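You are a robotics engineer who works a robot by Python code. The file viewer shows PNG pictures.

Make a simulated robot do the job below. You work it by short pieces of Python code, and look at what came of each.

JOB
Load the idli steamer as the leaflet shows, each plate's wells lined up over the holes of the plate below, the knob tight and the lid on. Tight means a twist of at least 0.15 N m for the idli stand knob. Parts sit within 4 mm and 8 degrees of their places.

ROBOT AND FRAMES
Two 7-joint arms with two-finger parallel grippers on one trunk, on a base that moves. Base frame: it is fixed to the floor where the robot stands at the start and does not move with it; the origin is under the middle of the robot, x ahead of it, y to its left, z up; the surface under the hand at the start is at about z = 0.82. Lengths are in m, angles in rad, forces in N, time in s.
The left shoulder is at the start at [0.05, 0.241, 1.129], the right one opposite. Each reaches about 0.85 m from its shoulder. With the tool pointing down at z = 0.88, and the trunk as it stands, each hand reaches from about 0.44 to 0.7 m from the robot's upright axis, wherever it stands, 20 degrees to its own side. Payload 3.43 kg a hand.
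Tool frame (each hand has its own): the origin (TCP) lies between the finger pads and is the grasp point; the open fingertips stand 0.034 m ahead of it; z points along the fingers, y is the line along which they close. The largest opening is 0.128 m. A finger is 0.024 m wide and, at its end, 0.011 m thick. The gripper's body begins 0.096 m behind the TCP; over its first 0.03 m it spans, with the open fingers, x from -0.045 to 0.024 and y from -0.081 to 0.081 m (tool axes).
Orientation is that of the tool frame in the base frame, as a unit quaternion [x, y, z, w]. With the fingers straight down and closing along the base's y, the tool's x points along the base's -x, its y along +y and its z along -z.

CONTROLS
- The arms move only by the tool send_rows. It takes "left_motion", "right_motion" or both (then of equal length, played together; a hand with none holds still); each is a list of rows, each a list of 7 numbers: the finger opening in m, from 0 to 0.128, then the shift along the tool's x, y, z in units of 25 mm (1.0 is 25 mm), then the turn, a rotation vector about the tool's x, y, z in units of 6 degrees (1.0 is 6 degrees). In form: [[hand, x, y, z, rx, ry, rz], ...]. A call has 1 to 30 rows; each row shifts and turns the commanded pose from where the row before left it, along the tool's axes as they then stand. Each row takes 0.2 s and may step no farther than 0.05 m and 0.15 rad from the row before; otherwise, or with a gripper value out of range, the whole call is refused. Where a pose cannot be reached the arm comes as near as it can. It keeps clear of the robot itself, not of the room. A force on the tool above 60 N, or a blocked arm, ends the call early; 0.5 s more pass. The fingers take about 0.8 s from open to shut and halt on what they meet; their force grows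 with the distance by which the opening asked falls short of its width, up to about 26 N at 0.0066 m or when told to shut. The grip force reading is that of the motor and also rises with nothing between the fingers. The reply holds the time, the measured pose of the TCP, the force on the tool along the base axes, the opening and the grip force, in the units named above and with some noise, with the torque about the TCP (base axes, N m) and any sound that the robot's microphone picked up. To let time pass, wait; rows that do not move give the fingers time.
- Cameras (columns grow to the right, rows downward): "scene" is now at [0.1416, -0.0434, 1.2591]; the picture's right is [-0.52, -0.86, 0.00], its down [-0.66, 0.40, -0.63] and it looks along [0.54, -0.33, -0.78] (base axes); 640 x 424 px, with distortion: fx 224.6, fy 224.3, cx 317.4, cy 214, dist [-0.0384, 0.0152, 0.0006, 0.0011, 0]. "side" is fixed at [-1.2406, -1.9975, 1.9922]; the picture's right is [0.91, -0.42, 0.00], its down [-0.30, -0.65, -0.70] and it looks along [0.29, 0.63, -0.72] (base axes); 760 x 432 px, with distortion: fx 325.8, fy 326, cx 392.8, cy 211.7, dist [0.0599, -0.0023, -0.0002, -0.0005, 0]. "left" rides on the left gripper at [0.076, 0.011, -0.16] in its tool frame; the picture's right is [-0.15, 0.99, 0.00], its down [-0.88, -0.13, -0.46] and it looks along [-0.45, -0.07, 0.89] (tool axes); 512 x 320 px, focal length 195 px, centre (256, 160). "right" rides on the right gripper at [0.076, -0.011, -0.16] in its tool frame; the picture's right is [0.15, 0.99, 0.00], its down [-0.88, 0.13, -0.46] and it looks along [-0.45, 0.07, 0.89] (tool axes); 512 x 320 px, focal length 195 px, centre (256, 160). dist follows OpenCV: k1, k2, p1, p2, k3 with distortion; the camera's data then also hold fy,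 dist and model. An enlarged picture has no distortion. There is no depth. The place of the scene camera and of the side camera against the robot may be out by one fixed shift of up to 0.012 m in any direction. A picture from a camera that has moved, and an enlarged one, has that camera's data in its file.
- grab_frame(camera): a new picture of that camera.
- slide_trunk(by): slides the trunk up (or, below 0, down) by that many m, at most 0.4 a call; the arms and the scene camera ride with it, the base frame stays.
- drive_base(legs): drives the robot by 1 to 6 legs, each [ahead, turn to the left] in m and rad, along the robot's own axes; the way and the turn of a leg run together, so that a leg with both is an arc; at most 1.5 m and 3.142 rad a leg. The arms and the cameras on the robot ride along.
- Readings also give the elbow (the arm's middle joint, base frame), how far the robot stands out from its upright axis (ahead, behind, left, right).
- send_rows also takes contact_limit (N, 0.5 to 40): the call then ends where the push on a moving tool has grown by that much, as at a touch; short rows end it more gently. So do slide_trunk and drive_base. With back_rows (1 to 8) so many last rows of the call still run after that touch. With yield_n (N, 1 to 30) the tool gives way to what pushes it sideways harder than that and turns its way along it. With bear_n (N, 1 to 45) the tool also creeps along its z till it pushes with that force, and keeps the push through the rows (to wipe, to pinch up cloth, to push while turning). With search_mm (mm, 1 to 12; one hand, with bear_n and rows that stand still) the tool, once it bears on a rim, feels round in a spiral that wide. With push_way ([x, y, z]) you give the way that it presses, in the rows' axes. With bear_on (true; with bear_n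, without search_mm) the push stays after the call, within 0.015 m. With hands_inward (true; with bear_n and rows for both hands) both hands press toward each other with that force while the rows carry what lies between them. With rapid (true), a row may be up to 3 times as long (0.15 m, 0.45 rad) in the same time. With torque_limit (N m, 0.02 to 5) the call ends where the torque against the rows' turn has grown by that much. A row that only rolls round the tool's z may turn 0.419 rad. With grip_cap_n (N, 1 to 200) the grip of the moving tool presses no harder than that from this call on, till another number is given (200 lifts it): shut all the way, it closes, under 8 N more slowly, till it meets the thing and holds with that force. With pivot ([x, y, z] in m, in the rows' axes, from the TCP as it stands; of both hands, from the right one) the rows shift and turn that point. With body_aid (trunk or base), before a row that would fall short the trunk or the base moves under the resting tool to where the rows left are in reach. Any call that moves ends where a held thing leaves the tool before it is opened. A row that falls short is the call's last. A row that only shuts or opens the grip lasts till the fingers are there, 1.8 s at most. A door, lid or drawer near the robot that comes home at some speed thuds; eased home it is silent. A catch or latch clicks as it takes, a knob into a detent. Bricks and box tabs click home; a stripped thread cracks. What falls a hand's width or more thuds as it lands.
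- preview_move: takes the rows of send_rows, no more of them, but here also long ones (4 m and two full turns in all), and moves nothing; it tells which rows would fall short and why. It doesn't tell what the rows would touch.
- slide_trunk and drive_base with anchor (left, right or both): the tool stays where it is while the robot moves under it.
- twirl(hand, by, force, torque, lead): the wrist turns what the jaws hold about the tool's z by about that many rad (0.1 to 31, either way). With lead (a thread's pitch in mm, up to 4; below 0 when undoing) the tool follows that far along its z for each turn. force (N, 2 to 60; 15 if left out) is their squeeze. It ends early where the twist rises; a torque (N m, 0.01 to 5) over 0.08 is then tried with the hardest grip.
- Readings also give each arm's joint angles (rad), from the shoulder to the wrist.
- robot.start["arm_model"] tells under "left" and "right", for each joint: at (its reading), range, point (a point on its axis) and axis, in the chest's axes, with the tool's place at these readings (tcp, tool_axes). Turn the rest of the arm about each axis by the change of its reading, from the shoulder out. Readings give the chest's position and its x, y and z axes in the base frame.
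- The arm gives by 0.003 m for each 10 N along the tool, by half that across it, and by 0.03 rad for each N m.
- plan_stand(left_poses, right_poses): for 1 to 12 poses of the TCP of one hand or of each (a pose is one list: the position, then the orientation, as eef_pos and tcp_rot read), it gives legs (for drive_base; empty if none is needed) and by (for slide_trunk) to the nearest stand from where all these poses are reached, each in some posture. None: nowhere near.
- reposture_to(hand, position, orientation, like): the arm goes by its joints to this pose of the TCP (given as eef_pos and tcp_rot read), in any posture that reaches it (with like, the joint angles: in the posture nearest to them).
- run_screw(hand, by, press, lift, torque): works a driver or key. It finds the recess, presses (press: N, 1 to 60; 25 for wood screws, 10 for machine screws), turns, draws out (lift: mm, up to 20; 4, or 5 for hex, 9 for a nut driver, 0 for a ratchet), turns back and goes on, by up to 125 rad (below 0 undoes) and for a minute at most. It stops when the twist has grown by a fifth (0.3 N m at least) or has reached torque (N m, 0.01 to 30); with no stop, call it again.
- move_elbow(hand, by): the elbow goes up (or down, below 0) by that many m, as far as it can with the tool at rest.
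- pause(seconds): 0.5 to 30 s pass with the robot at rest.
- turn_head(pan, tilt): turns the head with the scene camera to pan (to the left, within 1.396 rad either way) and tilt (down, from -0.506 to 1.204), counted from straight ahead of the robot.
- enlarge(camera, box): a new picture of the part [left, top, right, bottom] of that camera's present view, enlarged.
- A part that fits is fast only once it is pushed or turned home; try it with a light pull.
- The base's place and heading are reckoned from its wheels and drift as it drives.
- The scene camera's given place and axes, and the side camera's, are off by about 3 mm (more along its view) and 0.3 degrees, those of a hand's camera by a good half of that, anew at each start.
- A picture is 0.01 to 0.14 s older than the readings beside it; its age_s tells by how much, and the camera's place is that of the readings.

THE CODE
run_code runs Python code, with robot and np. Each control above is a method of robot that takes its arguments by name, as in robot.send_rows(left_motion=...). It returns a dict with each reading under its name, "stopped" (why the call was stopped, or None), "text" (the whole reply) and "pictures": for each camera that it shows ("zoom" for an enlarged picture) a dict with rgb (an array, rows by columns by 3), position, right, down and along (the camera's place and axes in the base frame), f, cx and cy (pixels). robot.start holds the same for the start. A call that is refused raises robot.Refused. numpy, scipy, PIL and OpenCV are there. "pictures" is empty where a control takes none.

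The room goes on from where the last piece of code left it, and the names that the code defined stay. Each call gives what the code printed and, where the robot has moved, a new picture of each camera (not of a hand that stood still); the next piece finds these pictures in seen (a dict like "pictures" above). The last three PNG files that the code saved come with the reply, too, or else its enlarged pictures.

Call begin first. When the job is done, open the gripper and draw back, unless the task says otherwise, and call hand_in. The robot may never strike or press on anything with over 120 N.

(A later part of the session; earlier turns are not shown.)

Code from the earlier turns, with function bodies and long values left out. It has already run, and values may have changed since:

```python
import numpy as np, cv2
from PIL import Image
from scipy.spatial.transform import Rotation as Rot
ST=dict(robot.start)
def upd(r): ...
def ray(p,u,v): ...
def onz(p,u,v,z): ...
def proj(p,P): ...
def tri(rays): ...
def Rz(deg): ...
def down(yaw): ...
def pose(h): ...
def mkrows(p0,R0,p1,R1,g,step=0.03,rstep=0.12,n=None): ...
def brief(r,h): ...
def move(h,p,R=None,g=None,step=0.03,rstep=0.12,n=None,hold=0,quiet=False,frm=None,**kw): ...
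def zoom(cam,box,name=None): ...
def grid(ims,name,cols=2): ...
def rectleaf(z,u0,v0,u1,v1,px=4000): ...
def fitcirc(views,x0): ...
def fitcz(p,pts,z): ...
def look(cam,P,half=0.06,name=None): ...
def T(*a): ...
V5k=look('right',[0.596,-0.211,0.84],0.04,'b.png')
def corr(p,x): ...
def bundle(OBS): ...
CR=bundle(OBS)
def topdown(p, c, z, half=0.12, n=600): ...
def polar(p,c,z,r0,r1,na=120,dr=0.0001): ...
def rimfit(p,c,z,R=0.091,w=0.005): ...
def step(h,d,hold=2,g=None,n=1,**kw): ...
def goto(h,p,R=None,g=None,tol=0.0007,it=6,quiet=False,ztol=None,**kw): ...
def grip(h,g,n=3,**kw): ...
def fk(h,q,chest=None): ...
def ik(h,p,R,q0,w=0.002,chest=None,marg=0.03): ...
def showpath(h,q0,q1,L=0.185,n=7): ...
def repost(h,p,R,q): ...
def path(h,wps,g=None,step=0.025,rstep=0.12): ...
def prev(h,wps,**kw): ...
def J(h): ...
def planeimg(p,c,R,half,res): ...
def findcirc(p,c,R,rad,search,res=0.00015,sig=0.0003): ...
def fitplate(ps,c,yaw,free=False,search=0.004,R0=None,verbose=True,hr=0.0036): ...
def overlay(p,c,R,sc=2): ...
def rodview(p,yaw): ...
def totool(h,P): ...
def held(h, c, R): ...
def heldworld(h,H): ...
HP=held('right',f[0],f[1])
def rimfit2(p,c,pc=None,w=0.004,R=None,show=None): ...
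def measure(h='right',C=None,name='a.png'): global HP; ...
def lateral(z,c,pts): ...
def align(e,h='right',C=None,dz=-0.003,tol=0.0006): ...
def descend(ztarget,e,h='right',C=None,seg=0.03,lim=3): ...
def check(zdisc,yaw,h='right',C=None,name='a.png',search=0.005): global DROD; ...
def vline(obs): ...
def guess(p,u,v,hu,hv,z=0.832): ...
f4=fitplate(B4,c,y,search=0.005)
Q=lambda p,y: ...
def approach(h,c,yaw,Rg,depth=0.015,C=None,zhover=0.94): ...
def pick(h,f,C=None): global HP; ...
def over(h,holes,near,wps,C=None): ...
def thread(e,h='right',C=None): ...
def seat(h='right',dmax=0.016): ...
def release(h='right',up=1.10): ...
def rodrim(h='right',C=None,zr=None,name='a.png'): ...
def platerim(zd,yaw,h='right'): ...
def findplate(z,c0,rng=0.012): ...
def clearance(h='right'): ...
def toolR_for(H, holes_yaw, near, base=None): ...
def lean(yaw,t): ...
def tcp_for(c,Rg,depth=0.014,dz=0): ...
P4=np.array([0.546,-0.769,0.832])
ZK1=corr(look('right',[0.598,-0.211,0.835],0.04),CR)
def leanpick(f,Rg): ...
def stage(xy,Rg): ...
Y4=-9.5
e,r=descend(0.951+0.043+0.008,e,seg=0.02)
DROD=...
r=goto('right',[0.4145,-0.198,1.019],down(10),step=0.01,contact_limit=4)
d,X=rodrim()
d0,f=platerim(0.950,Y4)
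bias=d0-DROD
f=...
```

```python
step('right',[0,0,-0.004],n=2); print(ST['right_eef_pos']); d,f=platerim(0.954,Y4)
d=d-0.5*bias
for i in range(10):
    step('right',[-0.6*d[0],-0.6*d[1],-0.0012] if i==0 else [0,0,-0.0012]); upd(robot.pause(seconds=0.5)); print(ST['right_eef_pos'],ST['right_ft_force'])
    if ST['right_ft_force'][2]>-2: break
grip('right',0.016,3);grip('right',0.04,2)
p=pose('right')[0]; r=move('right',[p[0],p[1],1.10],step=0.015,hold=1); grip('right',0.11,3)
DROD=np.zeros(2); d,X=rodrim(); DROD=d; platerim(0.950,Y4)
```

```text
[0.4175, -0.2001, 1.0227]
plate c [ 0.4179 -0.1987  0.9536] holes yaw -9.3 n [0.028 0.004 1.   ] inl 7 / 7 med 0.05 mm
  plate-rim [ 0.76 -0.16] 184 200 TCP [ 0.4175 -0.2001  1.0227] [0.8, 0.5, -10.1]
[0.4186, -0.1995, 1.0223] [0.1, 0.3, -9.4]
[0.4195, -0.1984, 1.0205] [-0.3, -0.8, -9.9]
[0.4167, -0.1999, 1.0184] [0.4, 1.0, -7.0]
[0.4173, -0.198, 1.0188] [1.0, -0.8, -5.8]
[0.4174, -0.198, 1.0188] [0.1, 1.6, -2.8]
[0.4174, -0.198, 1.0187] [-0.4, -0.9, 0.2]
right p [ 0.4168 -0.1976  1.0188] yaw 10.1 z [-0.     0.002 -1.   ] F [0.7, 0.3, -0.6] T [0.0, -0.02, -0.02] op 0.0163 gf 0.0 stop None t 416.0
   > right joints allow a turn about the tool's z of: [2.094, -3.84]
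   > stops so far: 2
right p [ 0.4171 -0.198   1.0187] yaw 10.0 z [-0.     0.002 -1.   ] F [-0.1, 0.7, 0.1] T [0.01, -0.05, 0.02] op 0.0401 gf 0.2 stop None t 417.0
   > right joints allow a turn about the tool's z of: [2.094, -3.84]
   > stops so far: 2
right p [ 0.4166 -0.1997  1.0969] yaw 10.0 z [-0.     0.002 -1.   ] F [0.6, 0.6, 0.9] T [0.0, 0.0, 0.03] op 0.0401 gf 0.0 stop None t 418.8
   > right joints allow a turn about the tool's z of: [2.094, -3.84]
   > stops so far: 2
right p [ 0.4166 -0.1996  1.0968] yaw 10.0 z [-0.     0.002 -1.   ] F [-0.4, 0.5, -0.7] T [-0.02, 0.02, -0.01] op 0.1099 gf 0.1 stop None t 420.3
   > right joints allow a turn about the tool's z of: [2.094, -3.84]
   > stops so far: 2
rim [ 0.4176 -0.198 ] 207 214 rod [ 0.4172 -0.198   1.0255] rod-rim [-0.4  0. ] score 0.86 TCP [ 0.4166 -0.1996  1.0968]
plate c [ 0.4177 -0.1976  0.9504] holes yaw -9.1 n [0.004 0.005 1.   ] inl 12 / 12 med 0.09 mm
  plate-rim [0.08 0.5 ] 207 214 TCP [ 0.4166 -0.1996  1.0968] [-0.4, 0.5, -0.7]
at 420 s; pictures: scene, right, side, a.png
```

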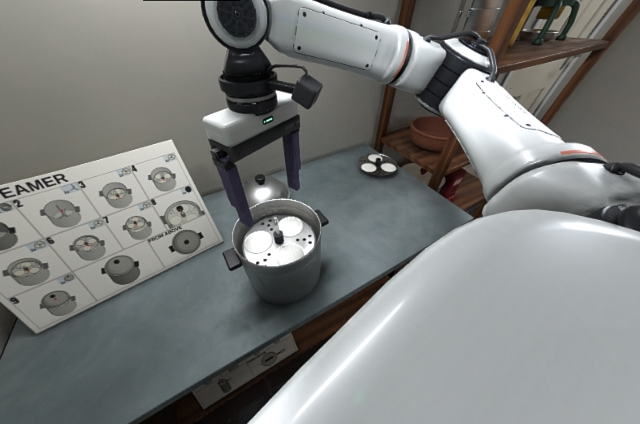

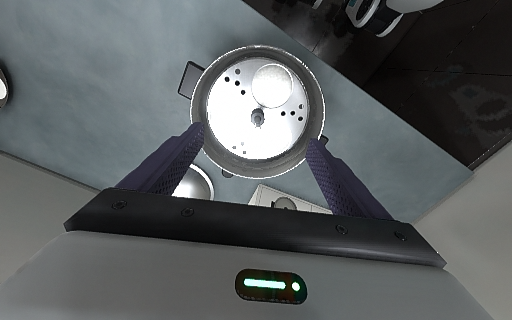

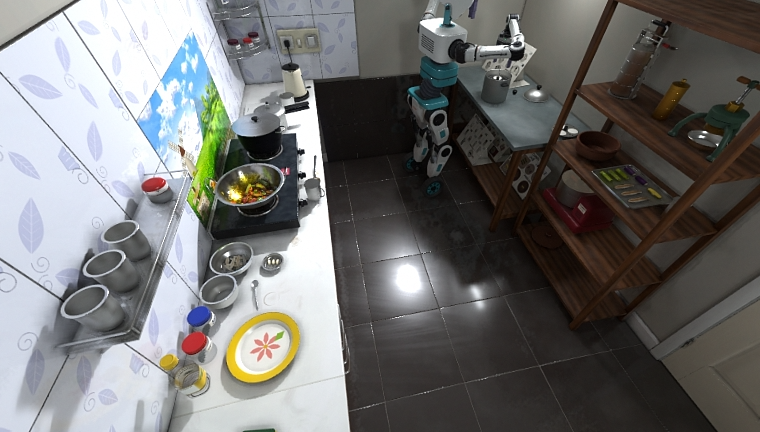

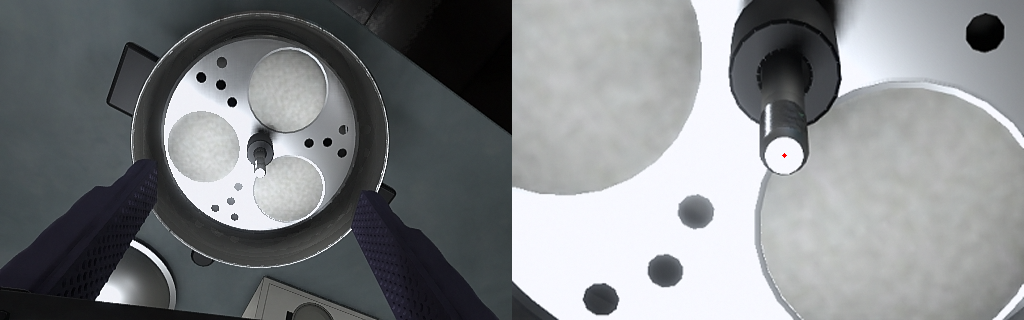

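```python
R4=lean(-47,35)
r=move('right',[0.46,-0.40,1.09],down(-10),g=0.044,step=0.025);J('right')
r=move('right',[0.49,-0.60,0.98],lean(-40,25),step=0.025,hold=2);J('right')
z=corr(look('right',P4,0.1),CR); f4=fitplate(z,f4[0],f4[2],free=True,search=0.005)
if prev('right',[(tcp_for(f4[0],R4,dz=0.06),R4),(tcp_for(f4[0],R4),R4)]):
    r=move('right',tcp_for(f4[0],R4,dz=0.06),R4,step=0.015,hold=2);J('right')
    z=corr(look('right',f4[0],0.1),CR); f4=fitplate(z,f4[0],f4[2],free=True,search=0.005);Image.fromarray(overlay(z,f4[0],f4[1])).save('a.png')
```

```text
right p [ 0.4603 -0.3972  1.0894] yaw -10.0 z [-0.01   0.003 -1.   ] F [0.3, 0.4, 0.2] T [-0.01, 0.0, 0.01] op 0.0443 gf 0.0 stop None t 422.6
   > right joints allow a turn about the tool's z of: [2.269, -3.665]
   > stops so far: 2
   q [1.716, 1.126, -1.4, 1.588, 1.648, -1.878, 0.654] elbow [0.1986, -0.51, 1.2349] chest [-0.0011, -0.0001, 1.2091]
right p [ 0.4924 -0.6043  0.9814] yaw -39.9 z [ 0.33  -0.274 -0.903] F [0.1, 0.5, 0.0] T [0.01, -0.01, 0.0] op 0.0443 gf 0.0 stop None t 425.4
   > right joints allow a turn about the tool's z of: [2.094, -3.84]
   > stops so far: 2
   q [1.457, 1.428, -1.492, 1.513, 1.23, -1.227, 0.846] elbow [0.1153, -0.546, 1.2047] chest [-0.0005, -0.0006, 1.2111]
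plate c [ 0.5472 -0.77    0.8327] holes yaw 137.7 n [ 0.002 -0.004  1.   ] inl 9 / 9 med 0.06 mm
preview 7 every row is in reach
right p [ 0.5337 -0.7541  0.9326] yaw -46.8 z [ 0.391 -0.417 -0.821] F [0.0, 0.0, 0.4] T [0.01, -0.01, 0.03] op 0.0443 gf 0.1 stop None t 428.2
   > right joints allow a turn about the tool's z of: [2.443, -3.491]
   > stops so far: 2
   q [1.351, 1.203, -1.552, 0.812, 1.325, -0.843, 0.567] elbow [0.1778, -0.523, 1.1813] chest [-0.0006, -0.0004, 1.2108]
plate c [ 0.5463 -0.7691  0.8341] holes yaw 137.6 n [ 0.004 -0.007  1.   ] inl 12 / 12 med 0.08 mm
at 428 s; pictures: scene, right, side, a.png
```

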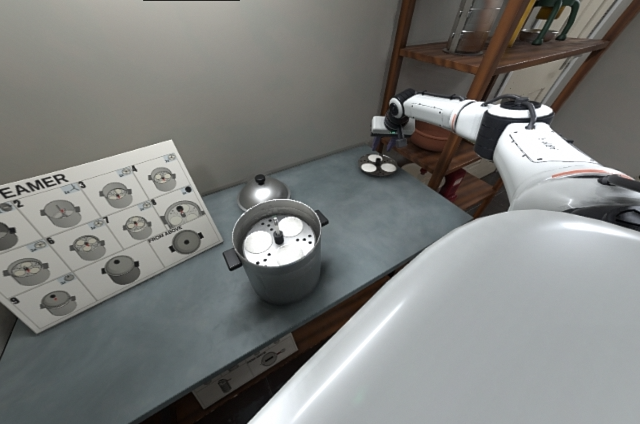

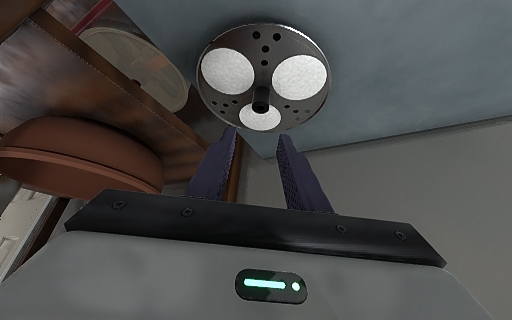

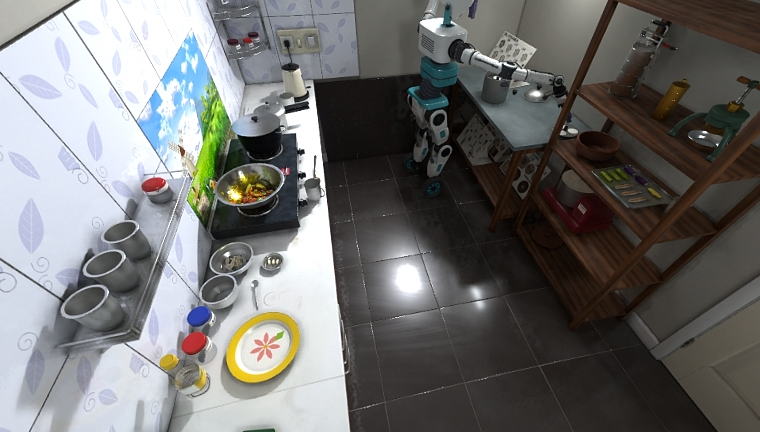

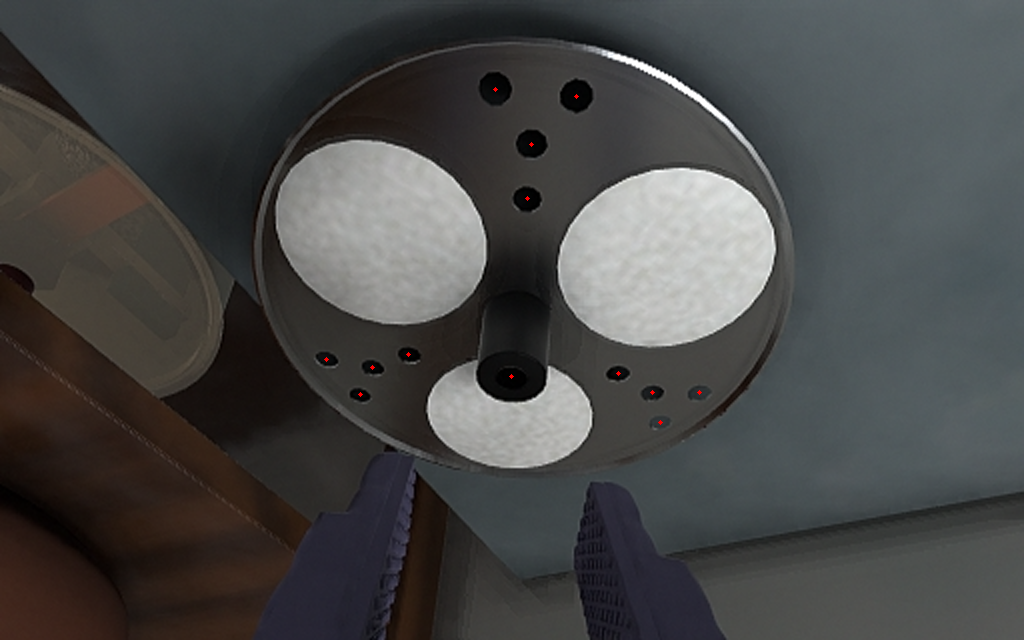

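```python
f=leanpick(f4,R4)
if f is not None and abs(f[1].apply([0,0,1])[2])>0.995:
    s_=stage([0.495,-0.56],lean(-35,35))
    if s_ is not None:
        yg=(s_[1]-21.3+60)%120-60;print(yg)
        f=approach('right',s_[0],s_[1],down(yg),depth=0.017)
```

```text
right p [ 0.5354 -0.7567  0.8742] yaw -46.8 z [ 0.392 -0.419 -0.819] F [-0.1, -0.2, 0.5] T [-0.01, -0.01, -0.01] op 0.0443 gf 0.0 stop None t 433.5
   > right joints allow a turn about the tool's z of: [2.443, -3.491]
   > stops so far: 2
   elbow [0.1985, -0.5061, 1.1547] err [0.4 0.4 0.7]
   q [1.201, 1.105, -1.525, 0.653, 1.4, -0.705, 0.515] elbow [0.1985, -0.5061, 1.1547] chest [-0.0005, -0.0005, 1.2108]
plate c [ 0.5461 -0.7688  0.8349] holes yaw 137.5 n [ 0.007 -0.009  1.   ] inl 5 / 5 med 0.04 mm
in tool [-0.001  -0.0004  0.0267]
right p [ 0.5355 -0.7567  0.8741] yaw -46.8 z [ 0.392 -0.419 -0.819] F [1.0, 0.1, 0.2] T [0.0, 0.03, 0.0] op 0.0286 gf 0.0 stop None t 434.3
   > right joints allow a turn about the tool's z of: [2.443, -3.491]
   > stops so far: 2
right p [ 0.5355 -0.7567  0.8741] yaw -46.8 z [ 0.392 -0.419 -0.819] F [-0.4, -0.8, -0.3] T [0.01, 0.01, 0.03] op 0.0201 gf 26.2 stop None t 435.7
   > right joints allow a turn about the tool's z of: [2.443, -3.491]
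   > stops so far: 2
right p [ 0.5341 -0.7577  0.9048] yaw -46.7 z [ 0.393 -0.419 -0.819] F [-0.8, -0.2, -1.4] T [0.0, 0.01, -0.02] op 0.0201 gf 26.1 stop None t 437.6
   > right joints allow a turn about the tool's z of: [2.443, -3.491]
   > stops so far: 2
plate c [ 0.5439 -0.7695  0.8658] holes yaw 137.6 n [-0.009 -0.007  1.   ] inl 5 / 5 med 0.01 mm
in tool [ 0.0098 -0.0009  0.0407] [-0.573 -0.013 -0.819]
right p [ 0.4862 -0.5504  0.9036] yaw -35.1 z [ 0.465 -0.331 -0.821] F [-0.4, 0.1, -1.8] T [0.02, 0.03, -0.01] op 0.0201 gf 25.4 stop None t 440.2
   > right joints allow a turn about the tool's z of: [1.745, -4.189]
   > stops so far: 2
   q [1.243, 1.463, -1.578, 1.782, 0.857, -0.963, 1.232] elbow [0.0984, -0.5462, 1.1936] chest [-0.0004, -0.0006, 1.2111]
right p [ 0.4827 -0.552   0.8787] yaw -35.1 z [ 0.475 -0.321 -0.819] F [0.5, 0.2, -1.8] T [0.02, 0.01, -0.01] op 0.0201 gf 25.1 stop None t 441.6
   > right joints allow a turn about the tool's z of: [1.745, -4.363]
   > stops so far: 2
right p [ 0.4813 -0.5516  0.8744] yaw -35.0 z [ 0.474 -0.329 -0.817] F [0.6, 0.4, 0.3] T [-0.05, 0.12, 0.0] op 0.0201 gf 26.1 stop stopped in row 7 (right hand): the force on the tool changed by as much as was asked; the commanded pose now lies on the row's line, as far along as the tool got t 443.5
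   > right joints allow a turn about the tool's z of: [1.745, -4.363]
   > stops so far: 2
   > stopped in row 7 (right hand): the force on the tool changed by as much as was asked; the commanded pose now lies on the row's line, as far along as the tool got
[ 0.49351489 -0.56111924  0.83546445]
right p [ 0.4813 -0.5511  0.9335] yaw -34.7 z [ 0.475 -0.328 -0.816] F [0.0, 0.0, 0.5] T [-0.04, -0.04, 0.0] op 0.0443 gf 0.0 stop None t 447.1
   > right joints allow a turn about the tool's z of: [1.745, -4.189]
   > stops so far: 2
8.145028040268215
right p [ 0.4936 -0.5605  0.9402] yaw 7.7 z [ 0.004  0.006 -1.   ] F [0.6, -0.1, 0.2] T [0.03, 0.0, 0.01] op 0.0443 gf 0.1 stop None t 449.4
   > right joints allow a turn about the tool's z of: [3.142, -2.618]
   > stops so far: 2
   q [1.401, 1.136, -1.415, 1.044, 1.513, -1.534, -0.23] elbow [0.1963, -0.514, 1.1844] chest [-0.0004, -0.0005, 1.2111]
plate c [ 0.4943 -0.5602  0.8323] holes yaw 149.5 n [ 0.005 -0.001  1.   ] inl 12 / 12 med 0.04 mm
right p [ 0.4947 -0.5607  0.8764] yaw 8.0 z [ 0.002  0.004 -1.   ] F [0.3, -0.2, -1.1] T [0.0, 0.02, 0.01] op 0.0443 gf 0.0 stop None t 456.5
   > right joints allow a turn about the tool's z of: [3.142, -2.618]
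   > stops so far: 2
   elbow [0.2038, -0.5092, 1.1699] err [ 0.4 -0.5 -0.2]
   q [1.288, 1.094, -1.457, 0.983, 1.545, -1.382, -0.26] elbow [0.2038, -0.5092, 1.1699] chest [0.0001, -0.0001, 1.213]
plate c [ 0.4943 -0.5586  0.8325] holes yaw 149.6 n [0.006 0.001 1.   ] inl 12 / 12 med 0.08 mm
in tool [0.0002 0.002  0.0439]
at 457 s; pictures: scene, right, side, a.png
```

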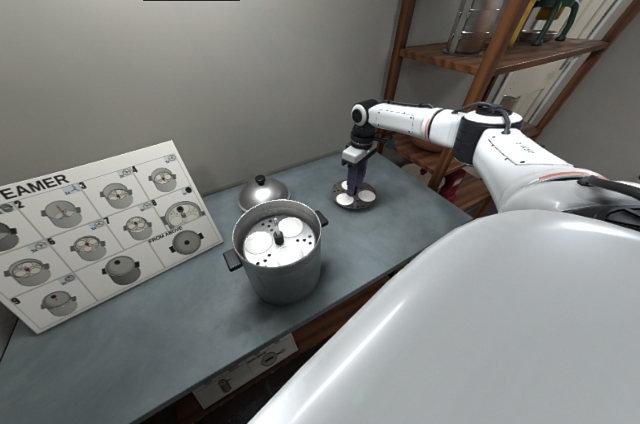

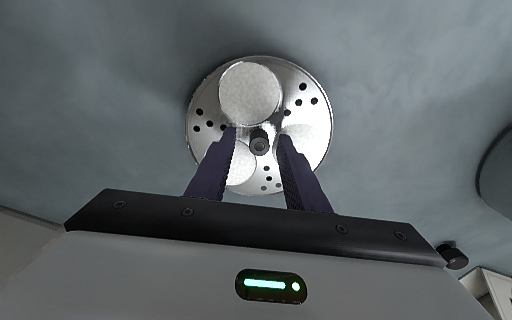

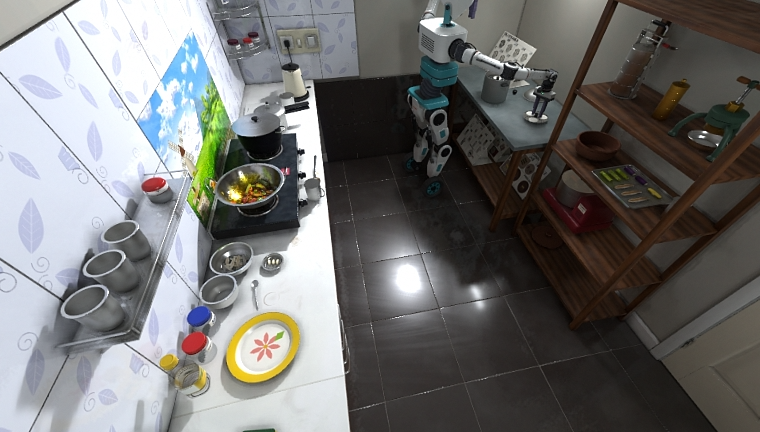

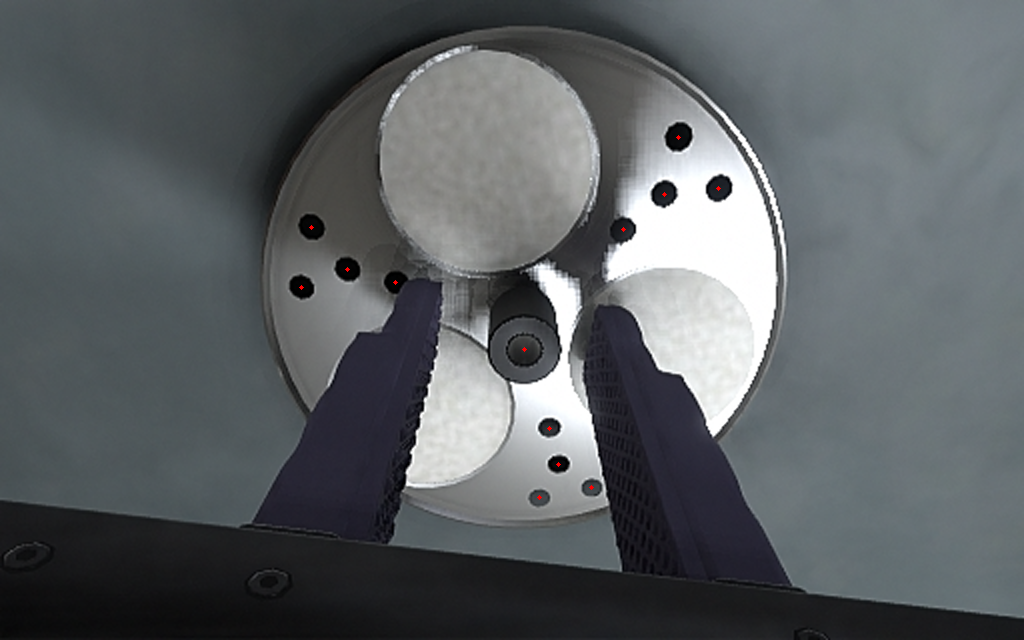

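```python
step('right',[0,0.002,0])
f=pick('right',f)
Y5=50.9
e=over('right',Y5,29,[([0.49,-0.52,1.0],down(15)),([0.47,-0.42,1.11],down(25))])
if e is not None: e=thread(e)
```

```text
right p [ 0.4951 -0.5585  0.8767] yaw 8.0 z [ 0.    -0.006 -1.   ] F [0.3, 0.3, -0.8] T [-0.01, 0.02, 0.03] op 0.0279 gf 0.1 stop None t 458.2
   > right joints allow a turn about the tool's z of: [3.142, -2.618]
   > stops so far: 2
right p [ 0.4951 -0.5585  0.8767] yaw 8.0 z [ 0.    -0.004 -1.   ] F [-0.1, 0.2, 0.0] T [0.02, -0.01, 0.0] op 0.0204 gf 26.1 stop None t 459.6
   > right joints allow a turn about the tool's z of: [3.142, -2.618]
   > stops so far: 2
right p [ 0.4947 -0.5578  0.9084] yaw 8.0 z [ 0.    -0.004 -1.   ] F [-0.3, 0.5, -2.3] T [0.04, -0.03, 0.03] op 0.0204 gf 25.7 stop None t 461.5
   > right joints allow a turn about the tool's z of: [3.142, -2.793]
   > stops so far: 2
plate c [ 0.4957 -0.5581  0.8629] holes yaw 149.6 n [0.006 0.001 1.   ] inl 10 / 10 med 0.06 mm
in tool [-0.0009 -0.0003  0.0455] [-0.006 -0.004 -1.   ]
preview 16 every row is in reach
right p [ 0.4908 -0.5208  0.9976] yaw 15.2 z [ 0.    -0.002 -1.   ] F [-0.7, 0.7, -1.3] T [-0.02, -0.02, 0.02] op 0.0204 gf 25.8 stop None t 463.1
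   > right joints allow a turn about the tool's z of: [3.142, -2.793]
   > stops so far: 2
   q [1.538, 1.162, -1.438, 1.222, 1.522, -1.662, -0.211] elbow [0.1905, -0.5175, 1.2064] chest [0.0002, 0.0005, 1.21]
right p [ 0.4664 -0.4173  1.1118] yaw 25.2 z [-0.005  0.003 -1.   ] F [0.5, -0.4, -1.9] T [0.03, 0.0, -0.01] op 0.0204 gf 26.2 stop None t 465.1
   > right joints allow a turn about the tool's z of: [2.967, -2.967]
   > stops so far: 2
   q [1.7, 1.112, -1.325, 1.506, 1.613, -1.936, -0.03] elbow [0.2022, -0.5126, 1.2396] chest [0.0009, -0.0002, 1.2148]
right p [ 0.4179 -0.2015  1.1063] yaw 29.5 z [ 0.001  0.004 -1.   ] F [-0.3, 0.1, -1.8] T [-0.01, -0.02, 0.01] op 0.0204 gf 26.2 stop None t 468.1
   > right joints allow a turn about the tool's z of: [2.443, -3.491]
   > stops so far: 2
   q [1.805, 0.813, -1.424, 1.876, 1.827, -1.813, 0.593] elbow [0.2719, -0.451, 1.2639] chest [0.0003, -0.0003, 1.2078]
plate c [ 0.4183 -0.2001  1.0616] holes yaw 171.0 n [ 0.009 -0.011  1.   ] inl 7 / 7 med 0.07 mm
rim [ 0.417  -0.1967] 34 46 bore [ 0.4183 -0.2001  1.0566] needed shift mm [-1.69  3.35] TCP [ 0.4179 -0.2015  1.1063]
right p [ 0.4167 -0.2002  1.0858] yaw 29.5 z [ 0.001  0.004 -1.   ] F [-0.1, 1.5, -2.0] T [0.0, 0.03, 0.01] op 0.0204 gf 25.9 stop None t 472.9
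   > right joints allow a turn about the tool's z of: [2.443, -3.491]
   > stops so far: 2
   elbow [0.2685, -0.4572, 1.2609] err [ 0.3 -0.   0.1]
plate c [ 0.4182 -0.2009  1.0421] holes yaw 170.8 n [ 0.    -0.005  1.   ] inl 8 / 8 med 0.11 mm
rim [ 0.4176 -0.1983] 49 57 bore [ 0.4182 -0.2009  1.0371] needed shift mm [-1.01  2.53] TCP [ 0.4167 -0.2002  1.0858]
plate c [ 0.4169 -0.1985  1.0427] holes yaw 170.6 n [-0.003  0.005  1.   ] inl 7 / 7 med 0.07 mm
rim [ 0.4172 -0.1983] 48 58 bore [ 0.4169 -0.1986  1.0377] needed shift mm [-0.11  0.27] TCP [ 0.4156 -0.199   1.0862]
right p [ 0.4163 -0.1971  1.0583] yaw 29.3 z [ 0.007 -0.002 -1.   ] F [0.2, -0.6, -1.6] T [0.0, -0.02, 0.02] op 0.0204 gf 25.9 stop None t 477.6
   > right joints allow a turn about the tool's z of: [2.443, -3.491]
   > stops so far: 2
plate c [ 0.4168 -0.1991  1.0145] holes yaw 170.7 n [-0.014  0.01   1.   ] inl 8 / 8 med 0.13 mm
rim [ 0.4176 -0.1997] 84 109 bore [ 0.4168 -0.1991  1.0095] needed shift mm [ 0.37 -0.54] TCP [ 0.4163 -0.1971  1.0582]
at 478 s; pictures: scene, right, side, a.png
```

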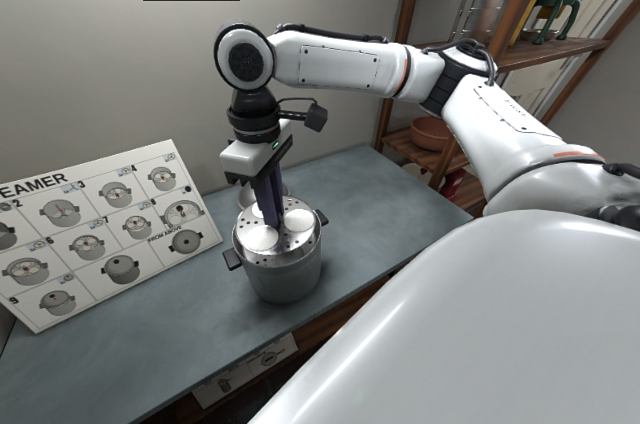

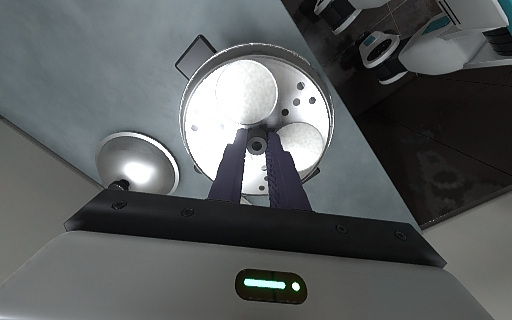

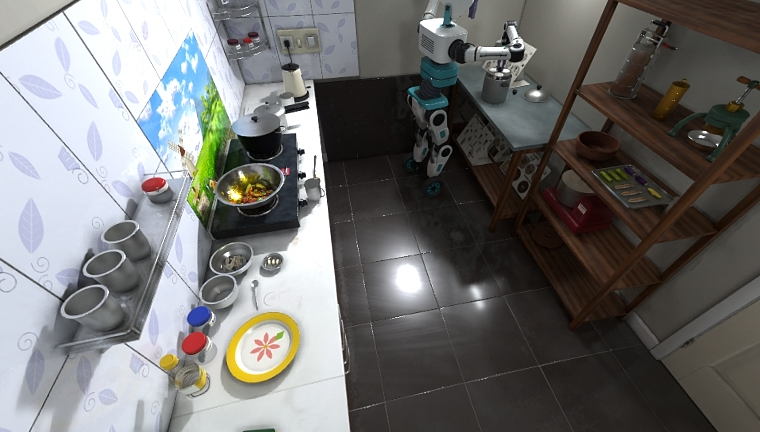

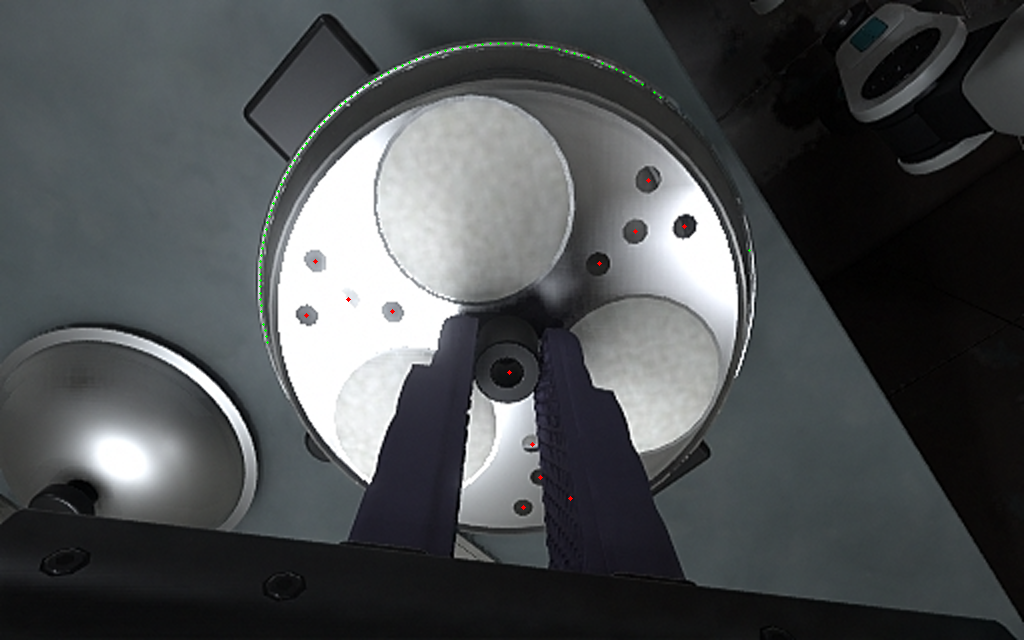

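```python
e,r=descend(0.981+0.044+0.008,e,seg=0.026)
if not r['stopped']:
    r=seat()
    if r['stopped']:
        zd=heldworld('right',HP)[0][2];print('disc z',zd)
        if abs(zd-0.982)<0.004:
            release(); d,X=rodrim(); DROD=d; platerim(0.981,Y5)
            look('scene',[0.417,-0.198,1.0],0.04,'b.png')
```

```text
[0.4159, -0.1984, 1.032] [-0.4, 0.1, -1.2] None
plate c [ 0.4174 -0.1981  0.9869] holes yaw 170.8 n [0.003 0.001 1.   ] inl 9 / 9 med 0.06 mm
rim [ 0.4182 -0.1981] 191 209 bore [ 0.4174 -0.1982  0.9819] needed shift mm [0.38 0.02] TCP [ 0.4159 -0.1984  1.032 ]
right p [ 0.4165 -0.1988  1.0259] yaw 29.3 z [ 0.007 -0.002 -1.   ] F [-0.9, -1.3, -1.1] T [0.0, 0.01, -0.01] op 0.0204 gf 26.2 stop stopped in row 8 (right hand): the force on the tool changed by as much as was asked; the commanded pose now lies on the row's line, as far along as the tool got t 482.2
   > right joints allow a turn about the tool's z of: [2.443, -3.491]
   > stops so far: 2
   > stopped in row 8 (right hand): the force on the tool changed by as much as was asked; the commanded pose now lies on the row's line, as far along as the tool got
disc z 0.9807869939112809
right p [ 0.4166 -0.1988  1.0257] yaw 29.3 z [ 0.006 -0.    -1.   ] F [-0.4, 1.0, 0.4] T [-0.02, 0.03, -0.01] op 0.0366 gf 0.2 stop None t 484.5
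   > right joints allow a turn about the tool's z of: [2.443, -3.491]
   > stops so far: 2
right p [ 0.4158 -0.1989  1.1007] yaw 29.3 z [ 0.006 -0.    -1.   ] F [0.0, -0.2, 0.1] T [0.04, -0.01, -0.03] op 0.0366 gf 0.0 stop None t 486.1
   > right joints allow a turn about the tool's z of: [2.443, -3.665]
   > stops so far: 2
right p [ 0.4159 -0.1985  1.1007] yaw 29.5 z [ 0.003 -0.005 -1.   ] F [0.0, -0.6, 0.5] T [-0.01, 0.0, 0.0] op 0.1094 gf 0.1 stop None t 487.6
   > right joints allow a turn about the tool's z of: [2.443, -3.665]
   > stops so far: 2
rim [ 0.4166 -0.1986] 200 216 rod [ 0.4161 -0.1986  1.0255] rod-rim [-0.5  0. ] score 0.69 TCP [ 0.4159 -0.1985  1.1007]
plate c [ 0.4165 -0.1989  0.9806] holes yaw 50.8 n [ 0.003 -0.001  1.   ] inl 11 / 11 med 0.07 mm
  plate-rim [-0.09 -0.24] 201 217 TCP [ 0.4159 -0.1985  1.1007] [0.0, -0.6, 0.5]
at 488 s; pictures: scene, right, side, a.png, b.png
```

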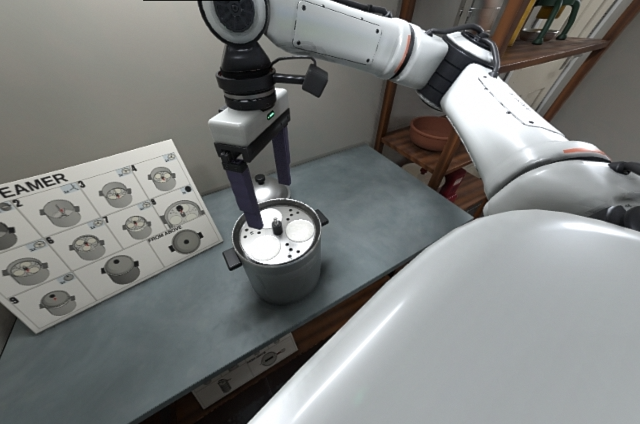

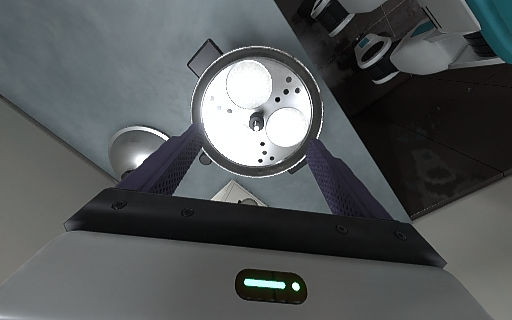

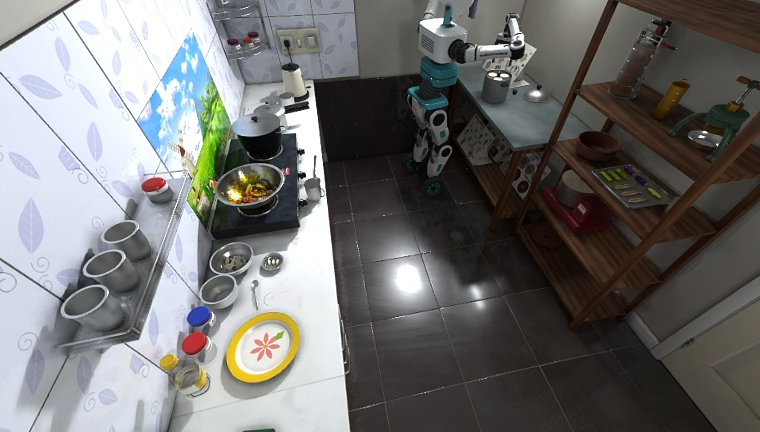

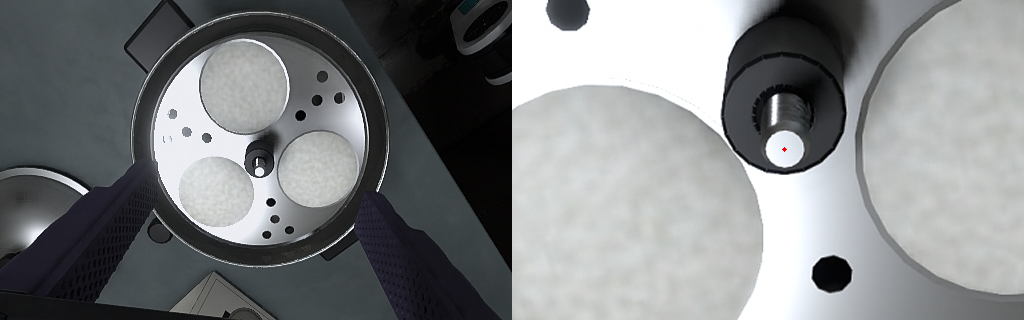

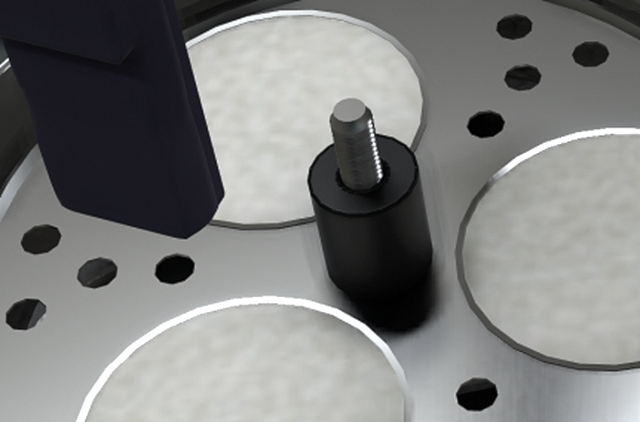

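```python
KN=np.array([0.598,-0.211,0.843])
prev('right',[([0.598,-0.211,1.05],down(32)),([0.598,-0.211,0.86],down(32))])
r=move('right',[0.53,-0.21,1.09],down(32),g=0.06)
r=move('right',[0.598,-0.211,1.03],down(32),hold=1)
r=move('right',[0.598,-0.211,0.95],down(32),hold=3,step=0.015);J('right');clearance()
ZK2=corr(look('right',KN,0.03),CR)
ZK2s=zoom('side',[500,65,545,105])
grid([ZK2,ZK1,corr(V5k,CR)],'a.png');Image.fromarray(ZK2s['rgb']).save('b.png')
look('scene',[0.53,-0.22,1.05],0.12,'c.png');
```

```text
preview 10 every row is in reach
right p [ 0.5316 -0.2092  1.0874] yaw 31.8 z [-0.009  0.002 -1.   ] F [0.7, 0.9, -0.2] T [-0.01, -0.03, 0.0] op 0.06 gf 0.1 stop None t 488.9
   > right joints allow a turn about the tool's z of: [2.793, -3.142]
   > stops so far: 2
right p [ 0.5974 -0.2109  1.0336] yaw 31.8 z [ 0.005  0.004 -1.   ] F [-0.3, -0.1, 0.3] T [0.01, -0.01, -0.01] op 0.06 gf 0.0 stop None t 490.0
   > right joints allow a turn about the tool's z of: [2.967, -2.967]
   > stops so far: 2
right p [ 0.5982 -0.212   0.9504] yaw 32.3 z [-0.003 -0.005 -1.   ] F [0.0, 0.8, -0.2] T [0.0, -0.03, -0.01] op 0.06 gf 0.0 stop None t 491.9
   > right joints allow a turn about the tool's z of: [2.967, -2.967]
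   > stops so far: 2
   q [1.51, 0.452, -1.538, 1.035, 1.518, -1.552, 0.017] elbow [0.3367, -0.3592, 1.193] chest [-0.0004, 0.0001, 1.2111]
   arm axis to pot/rod 0.188
at 492 s; pictures: scene, right, side, a.png, b.png, c.png
```

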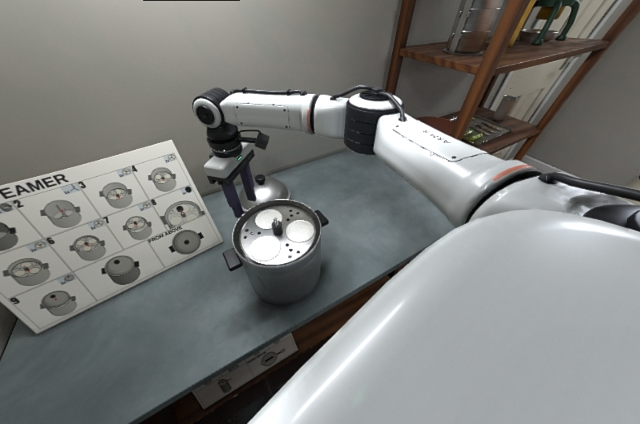

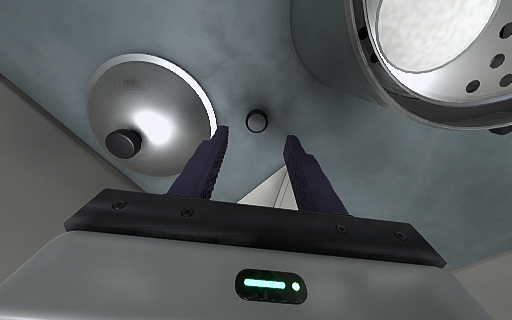

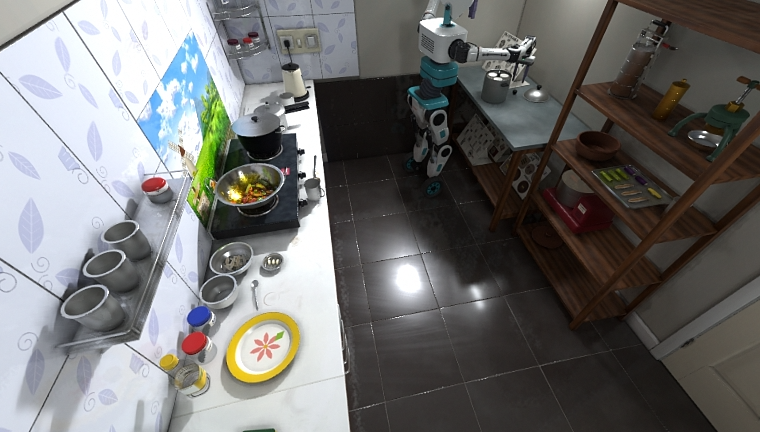

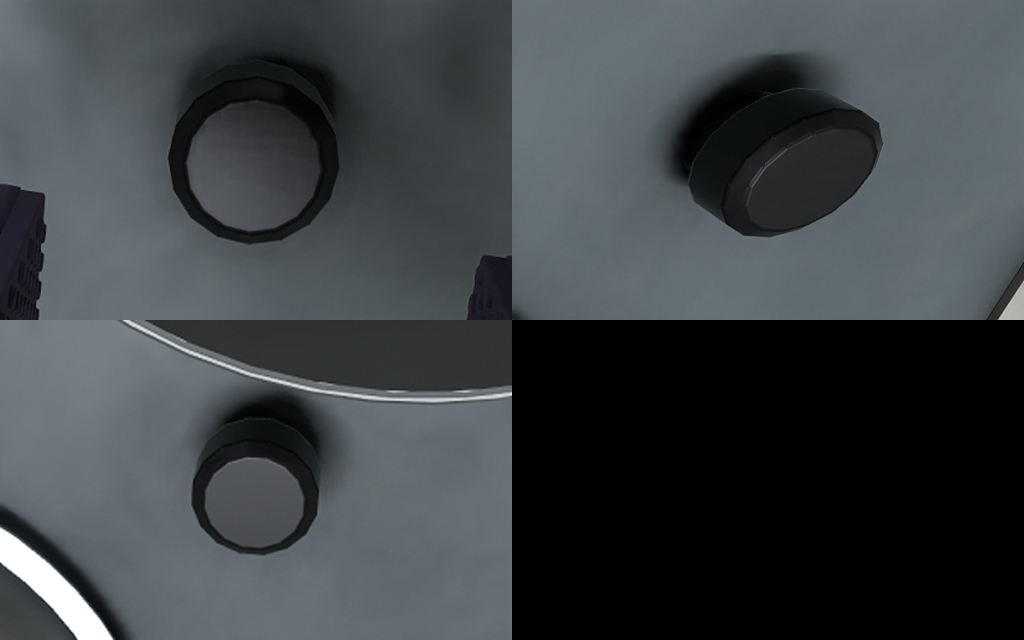

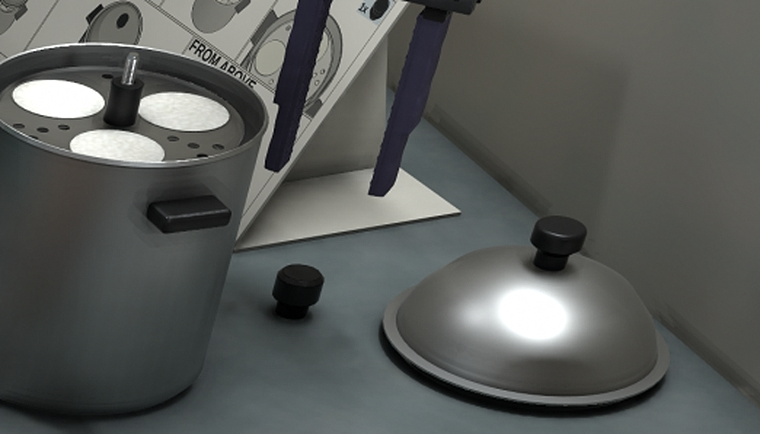

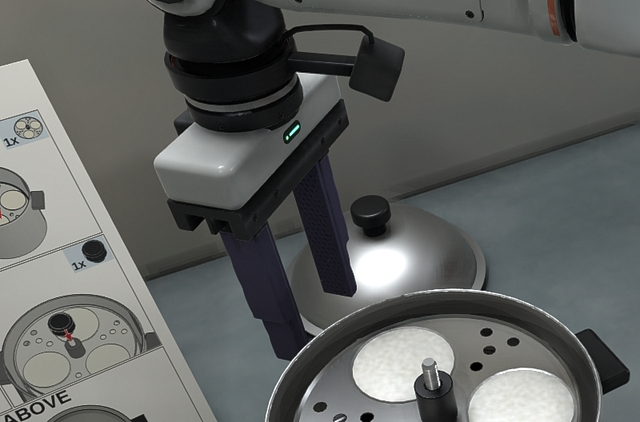

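```python
KN=T((ZK2,253,166),(ZK1,300,178),(corr(V5k,CR),254.5,183))
dd=np.dot(KN-ZK2['position'],ZK2['along']);print('head dia',170*dd/ZK2['f'],'top face dia',134*dd/ZK2['f'])
def hgt(z,P,u,v):
    o,d=ray(z,u,v);t=np.dot(P[:2]-o[:2],d[:2])/np.dot(d[:2],d[:2]);return (o+t*d).round(4)
print('side: top',hgt(ZK2s,KN,299,274),'bottom',hgt(ZK2s,KN,291,312),'head bottom',hgt(ZK2s,KN,295,297))
ZL2=corr(look('right',[0.69,-0.32,0.85],0.11,'a.png'),CR)
```

```text
[ 0.5988 -0.2127  0.85  ] [0.0007 0.0005 0.0005]
head dia 0.031102235972870377 top face dia 0.024515880119791944
side: top [ 0.5962 -0.2099  0.8475] bottom [ 0.5973 -0.2111  0.8202] head bottom [ 0.5972 -0.211   0.8311]
at 492 s; pictures: a.png
```

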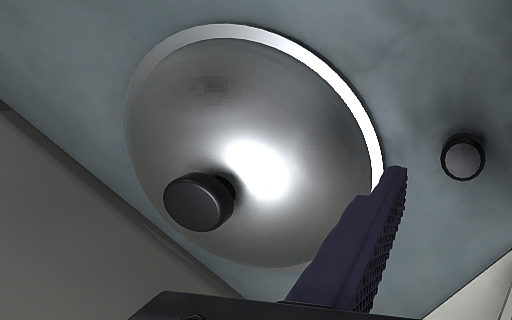

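```python
def knobfit(c,name='a.png',search=0.005,h='right'):
    z=corr(look(h,c,0.035),CR)
    X,s=findcirc(z,c,Rot.identity(),0.0122,search,res=0.0002,sig=0.0003)
    im=cv2.resize(z['rgb'],None,fx=2,fy=2,interpolation=cv2.INTER_CUBIC); im=(255*(im/255.)**0.6).astype(np.uint8)
    a=np.linspace(0,2*np.pi,24,endpoint=False)
    for uv in proj(z,np.c_[X[0]+0.0122*np.cos(a),X[1]+0.0122*np.sin(a),np.full(24,X[2])]): cv2.circle(im,tuple(int(round((v+0.5)*2-0.5)) for v in uv),2,(255,0,0),-1)
    Image.fromarray(im).save(name); print('knob',X.round(4),'score %.2f'%s,'in tool',totool(h,X).round(4)); return X
KN[2]=0.849
X=knobfit(KN)
r=move('right',[X[0],X[1],0.90],down(32),g=0.054,step=0.008,hold=2,contact_limit=4);J('right');clearance()
X=knobfit(X)
if not r['stopped']:
    r=goto('right',[X[0],X[1],0.866],down(32),step=0.006,contact_limit=4,tol=0.0008,ztol=0.0012);J('right');clearance()
    X=knobfit(X)
look('scene',[0.53,-0.22,1.0],0.12,'c.png');
```

```text
knob [ 0.5998 -0.2123  0.849 ] score 0.79 in tool [-0.0017 -0.0008  0.1014]
right p [ 0.5988 -0.2126  0.8981] yaw 32.4 z [ 0.004  0.001 -1.   ] F [0.2, -0.4, -0.5] T [-0.04, -0.04, 0.0] op 0.0541 gf 0.0 stop None t 494.5
   > right joints allow a turn about the tool's z of: [2.967, -2.967]
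   > stops so far: 2
   q [1.445, 0.442, -1.588, 1.004, 1.511, -1.447, 0.003] elbow [0.3363, -0.3524, 1.1695] chest [-0.0007, 0.0003, 1.2079]
   arm axis to pot/rod 0.154
knob [ 0.5998 -0.2121  0.849 ] score 0.63 in tool [-0.001  -0.      0.0491]
right p [ 0.5993 -0.213   0.8678] yaw 32.3 z [ 0.003  0.003 -1.   ] F [0.6, 0.6, -0.1] T [0.01, -0.01, -0.01] op 0.0541 gf 0.2 stop None t 501.2
   > right joints allow a turn about the tool's z of: [2.967, -2.967]
   > stops so far: 2
   elbow [0.3362, -0.3504, 1.1548] err [-0.5 -0.9  1.8]
   q [1.388, 0.424, -1.585, 0.962, 1.487, -1.396, -0.017] elbow [0.3362, -0.3504, 1.1548] chest [-0.0007, 0.0003, 1.2079]
   arm axis to pot/rod 0.127
knob [ 0.5996 -0.2125  0.849 ] score 0.47 in tool [-0.0005  0.0003  0.0188]
at 501 s; pictures: scene, right, side, a.png, c.png
```

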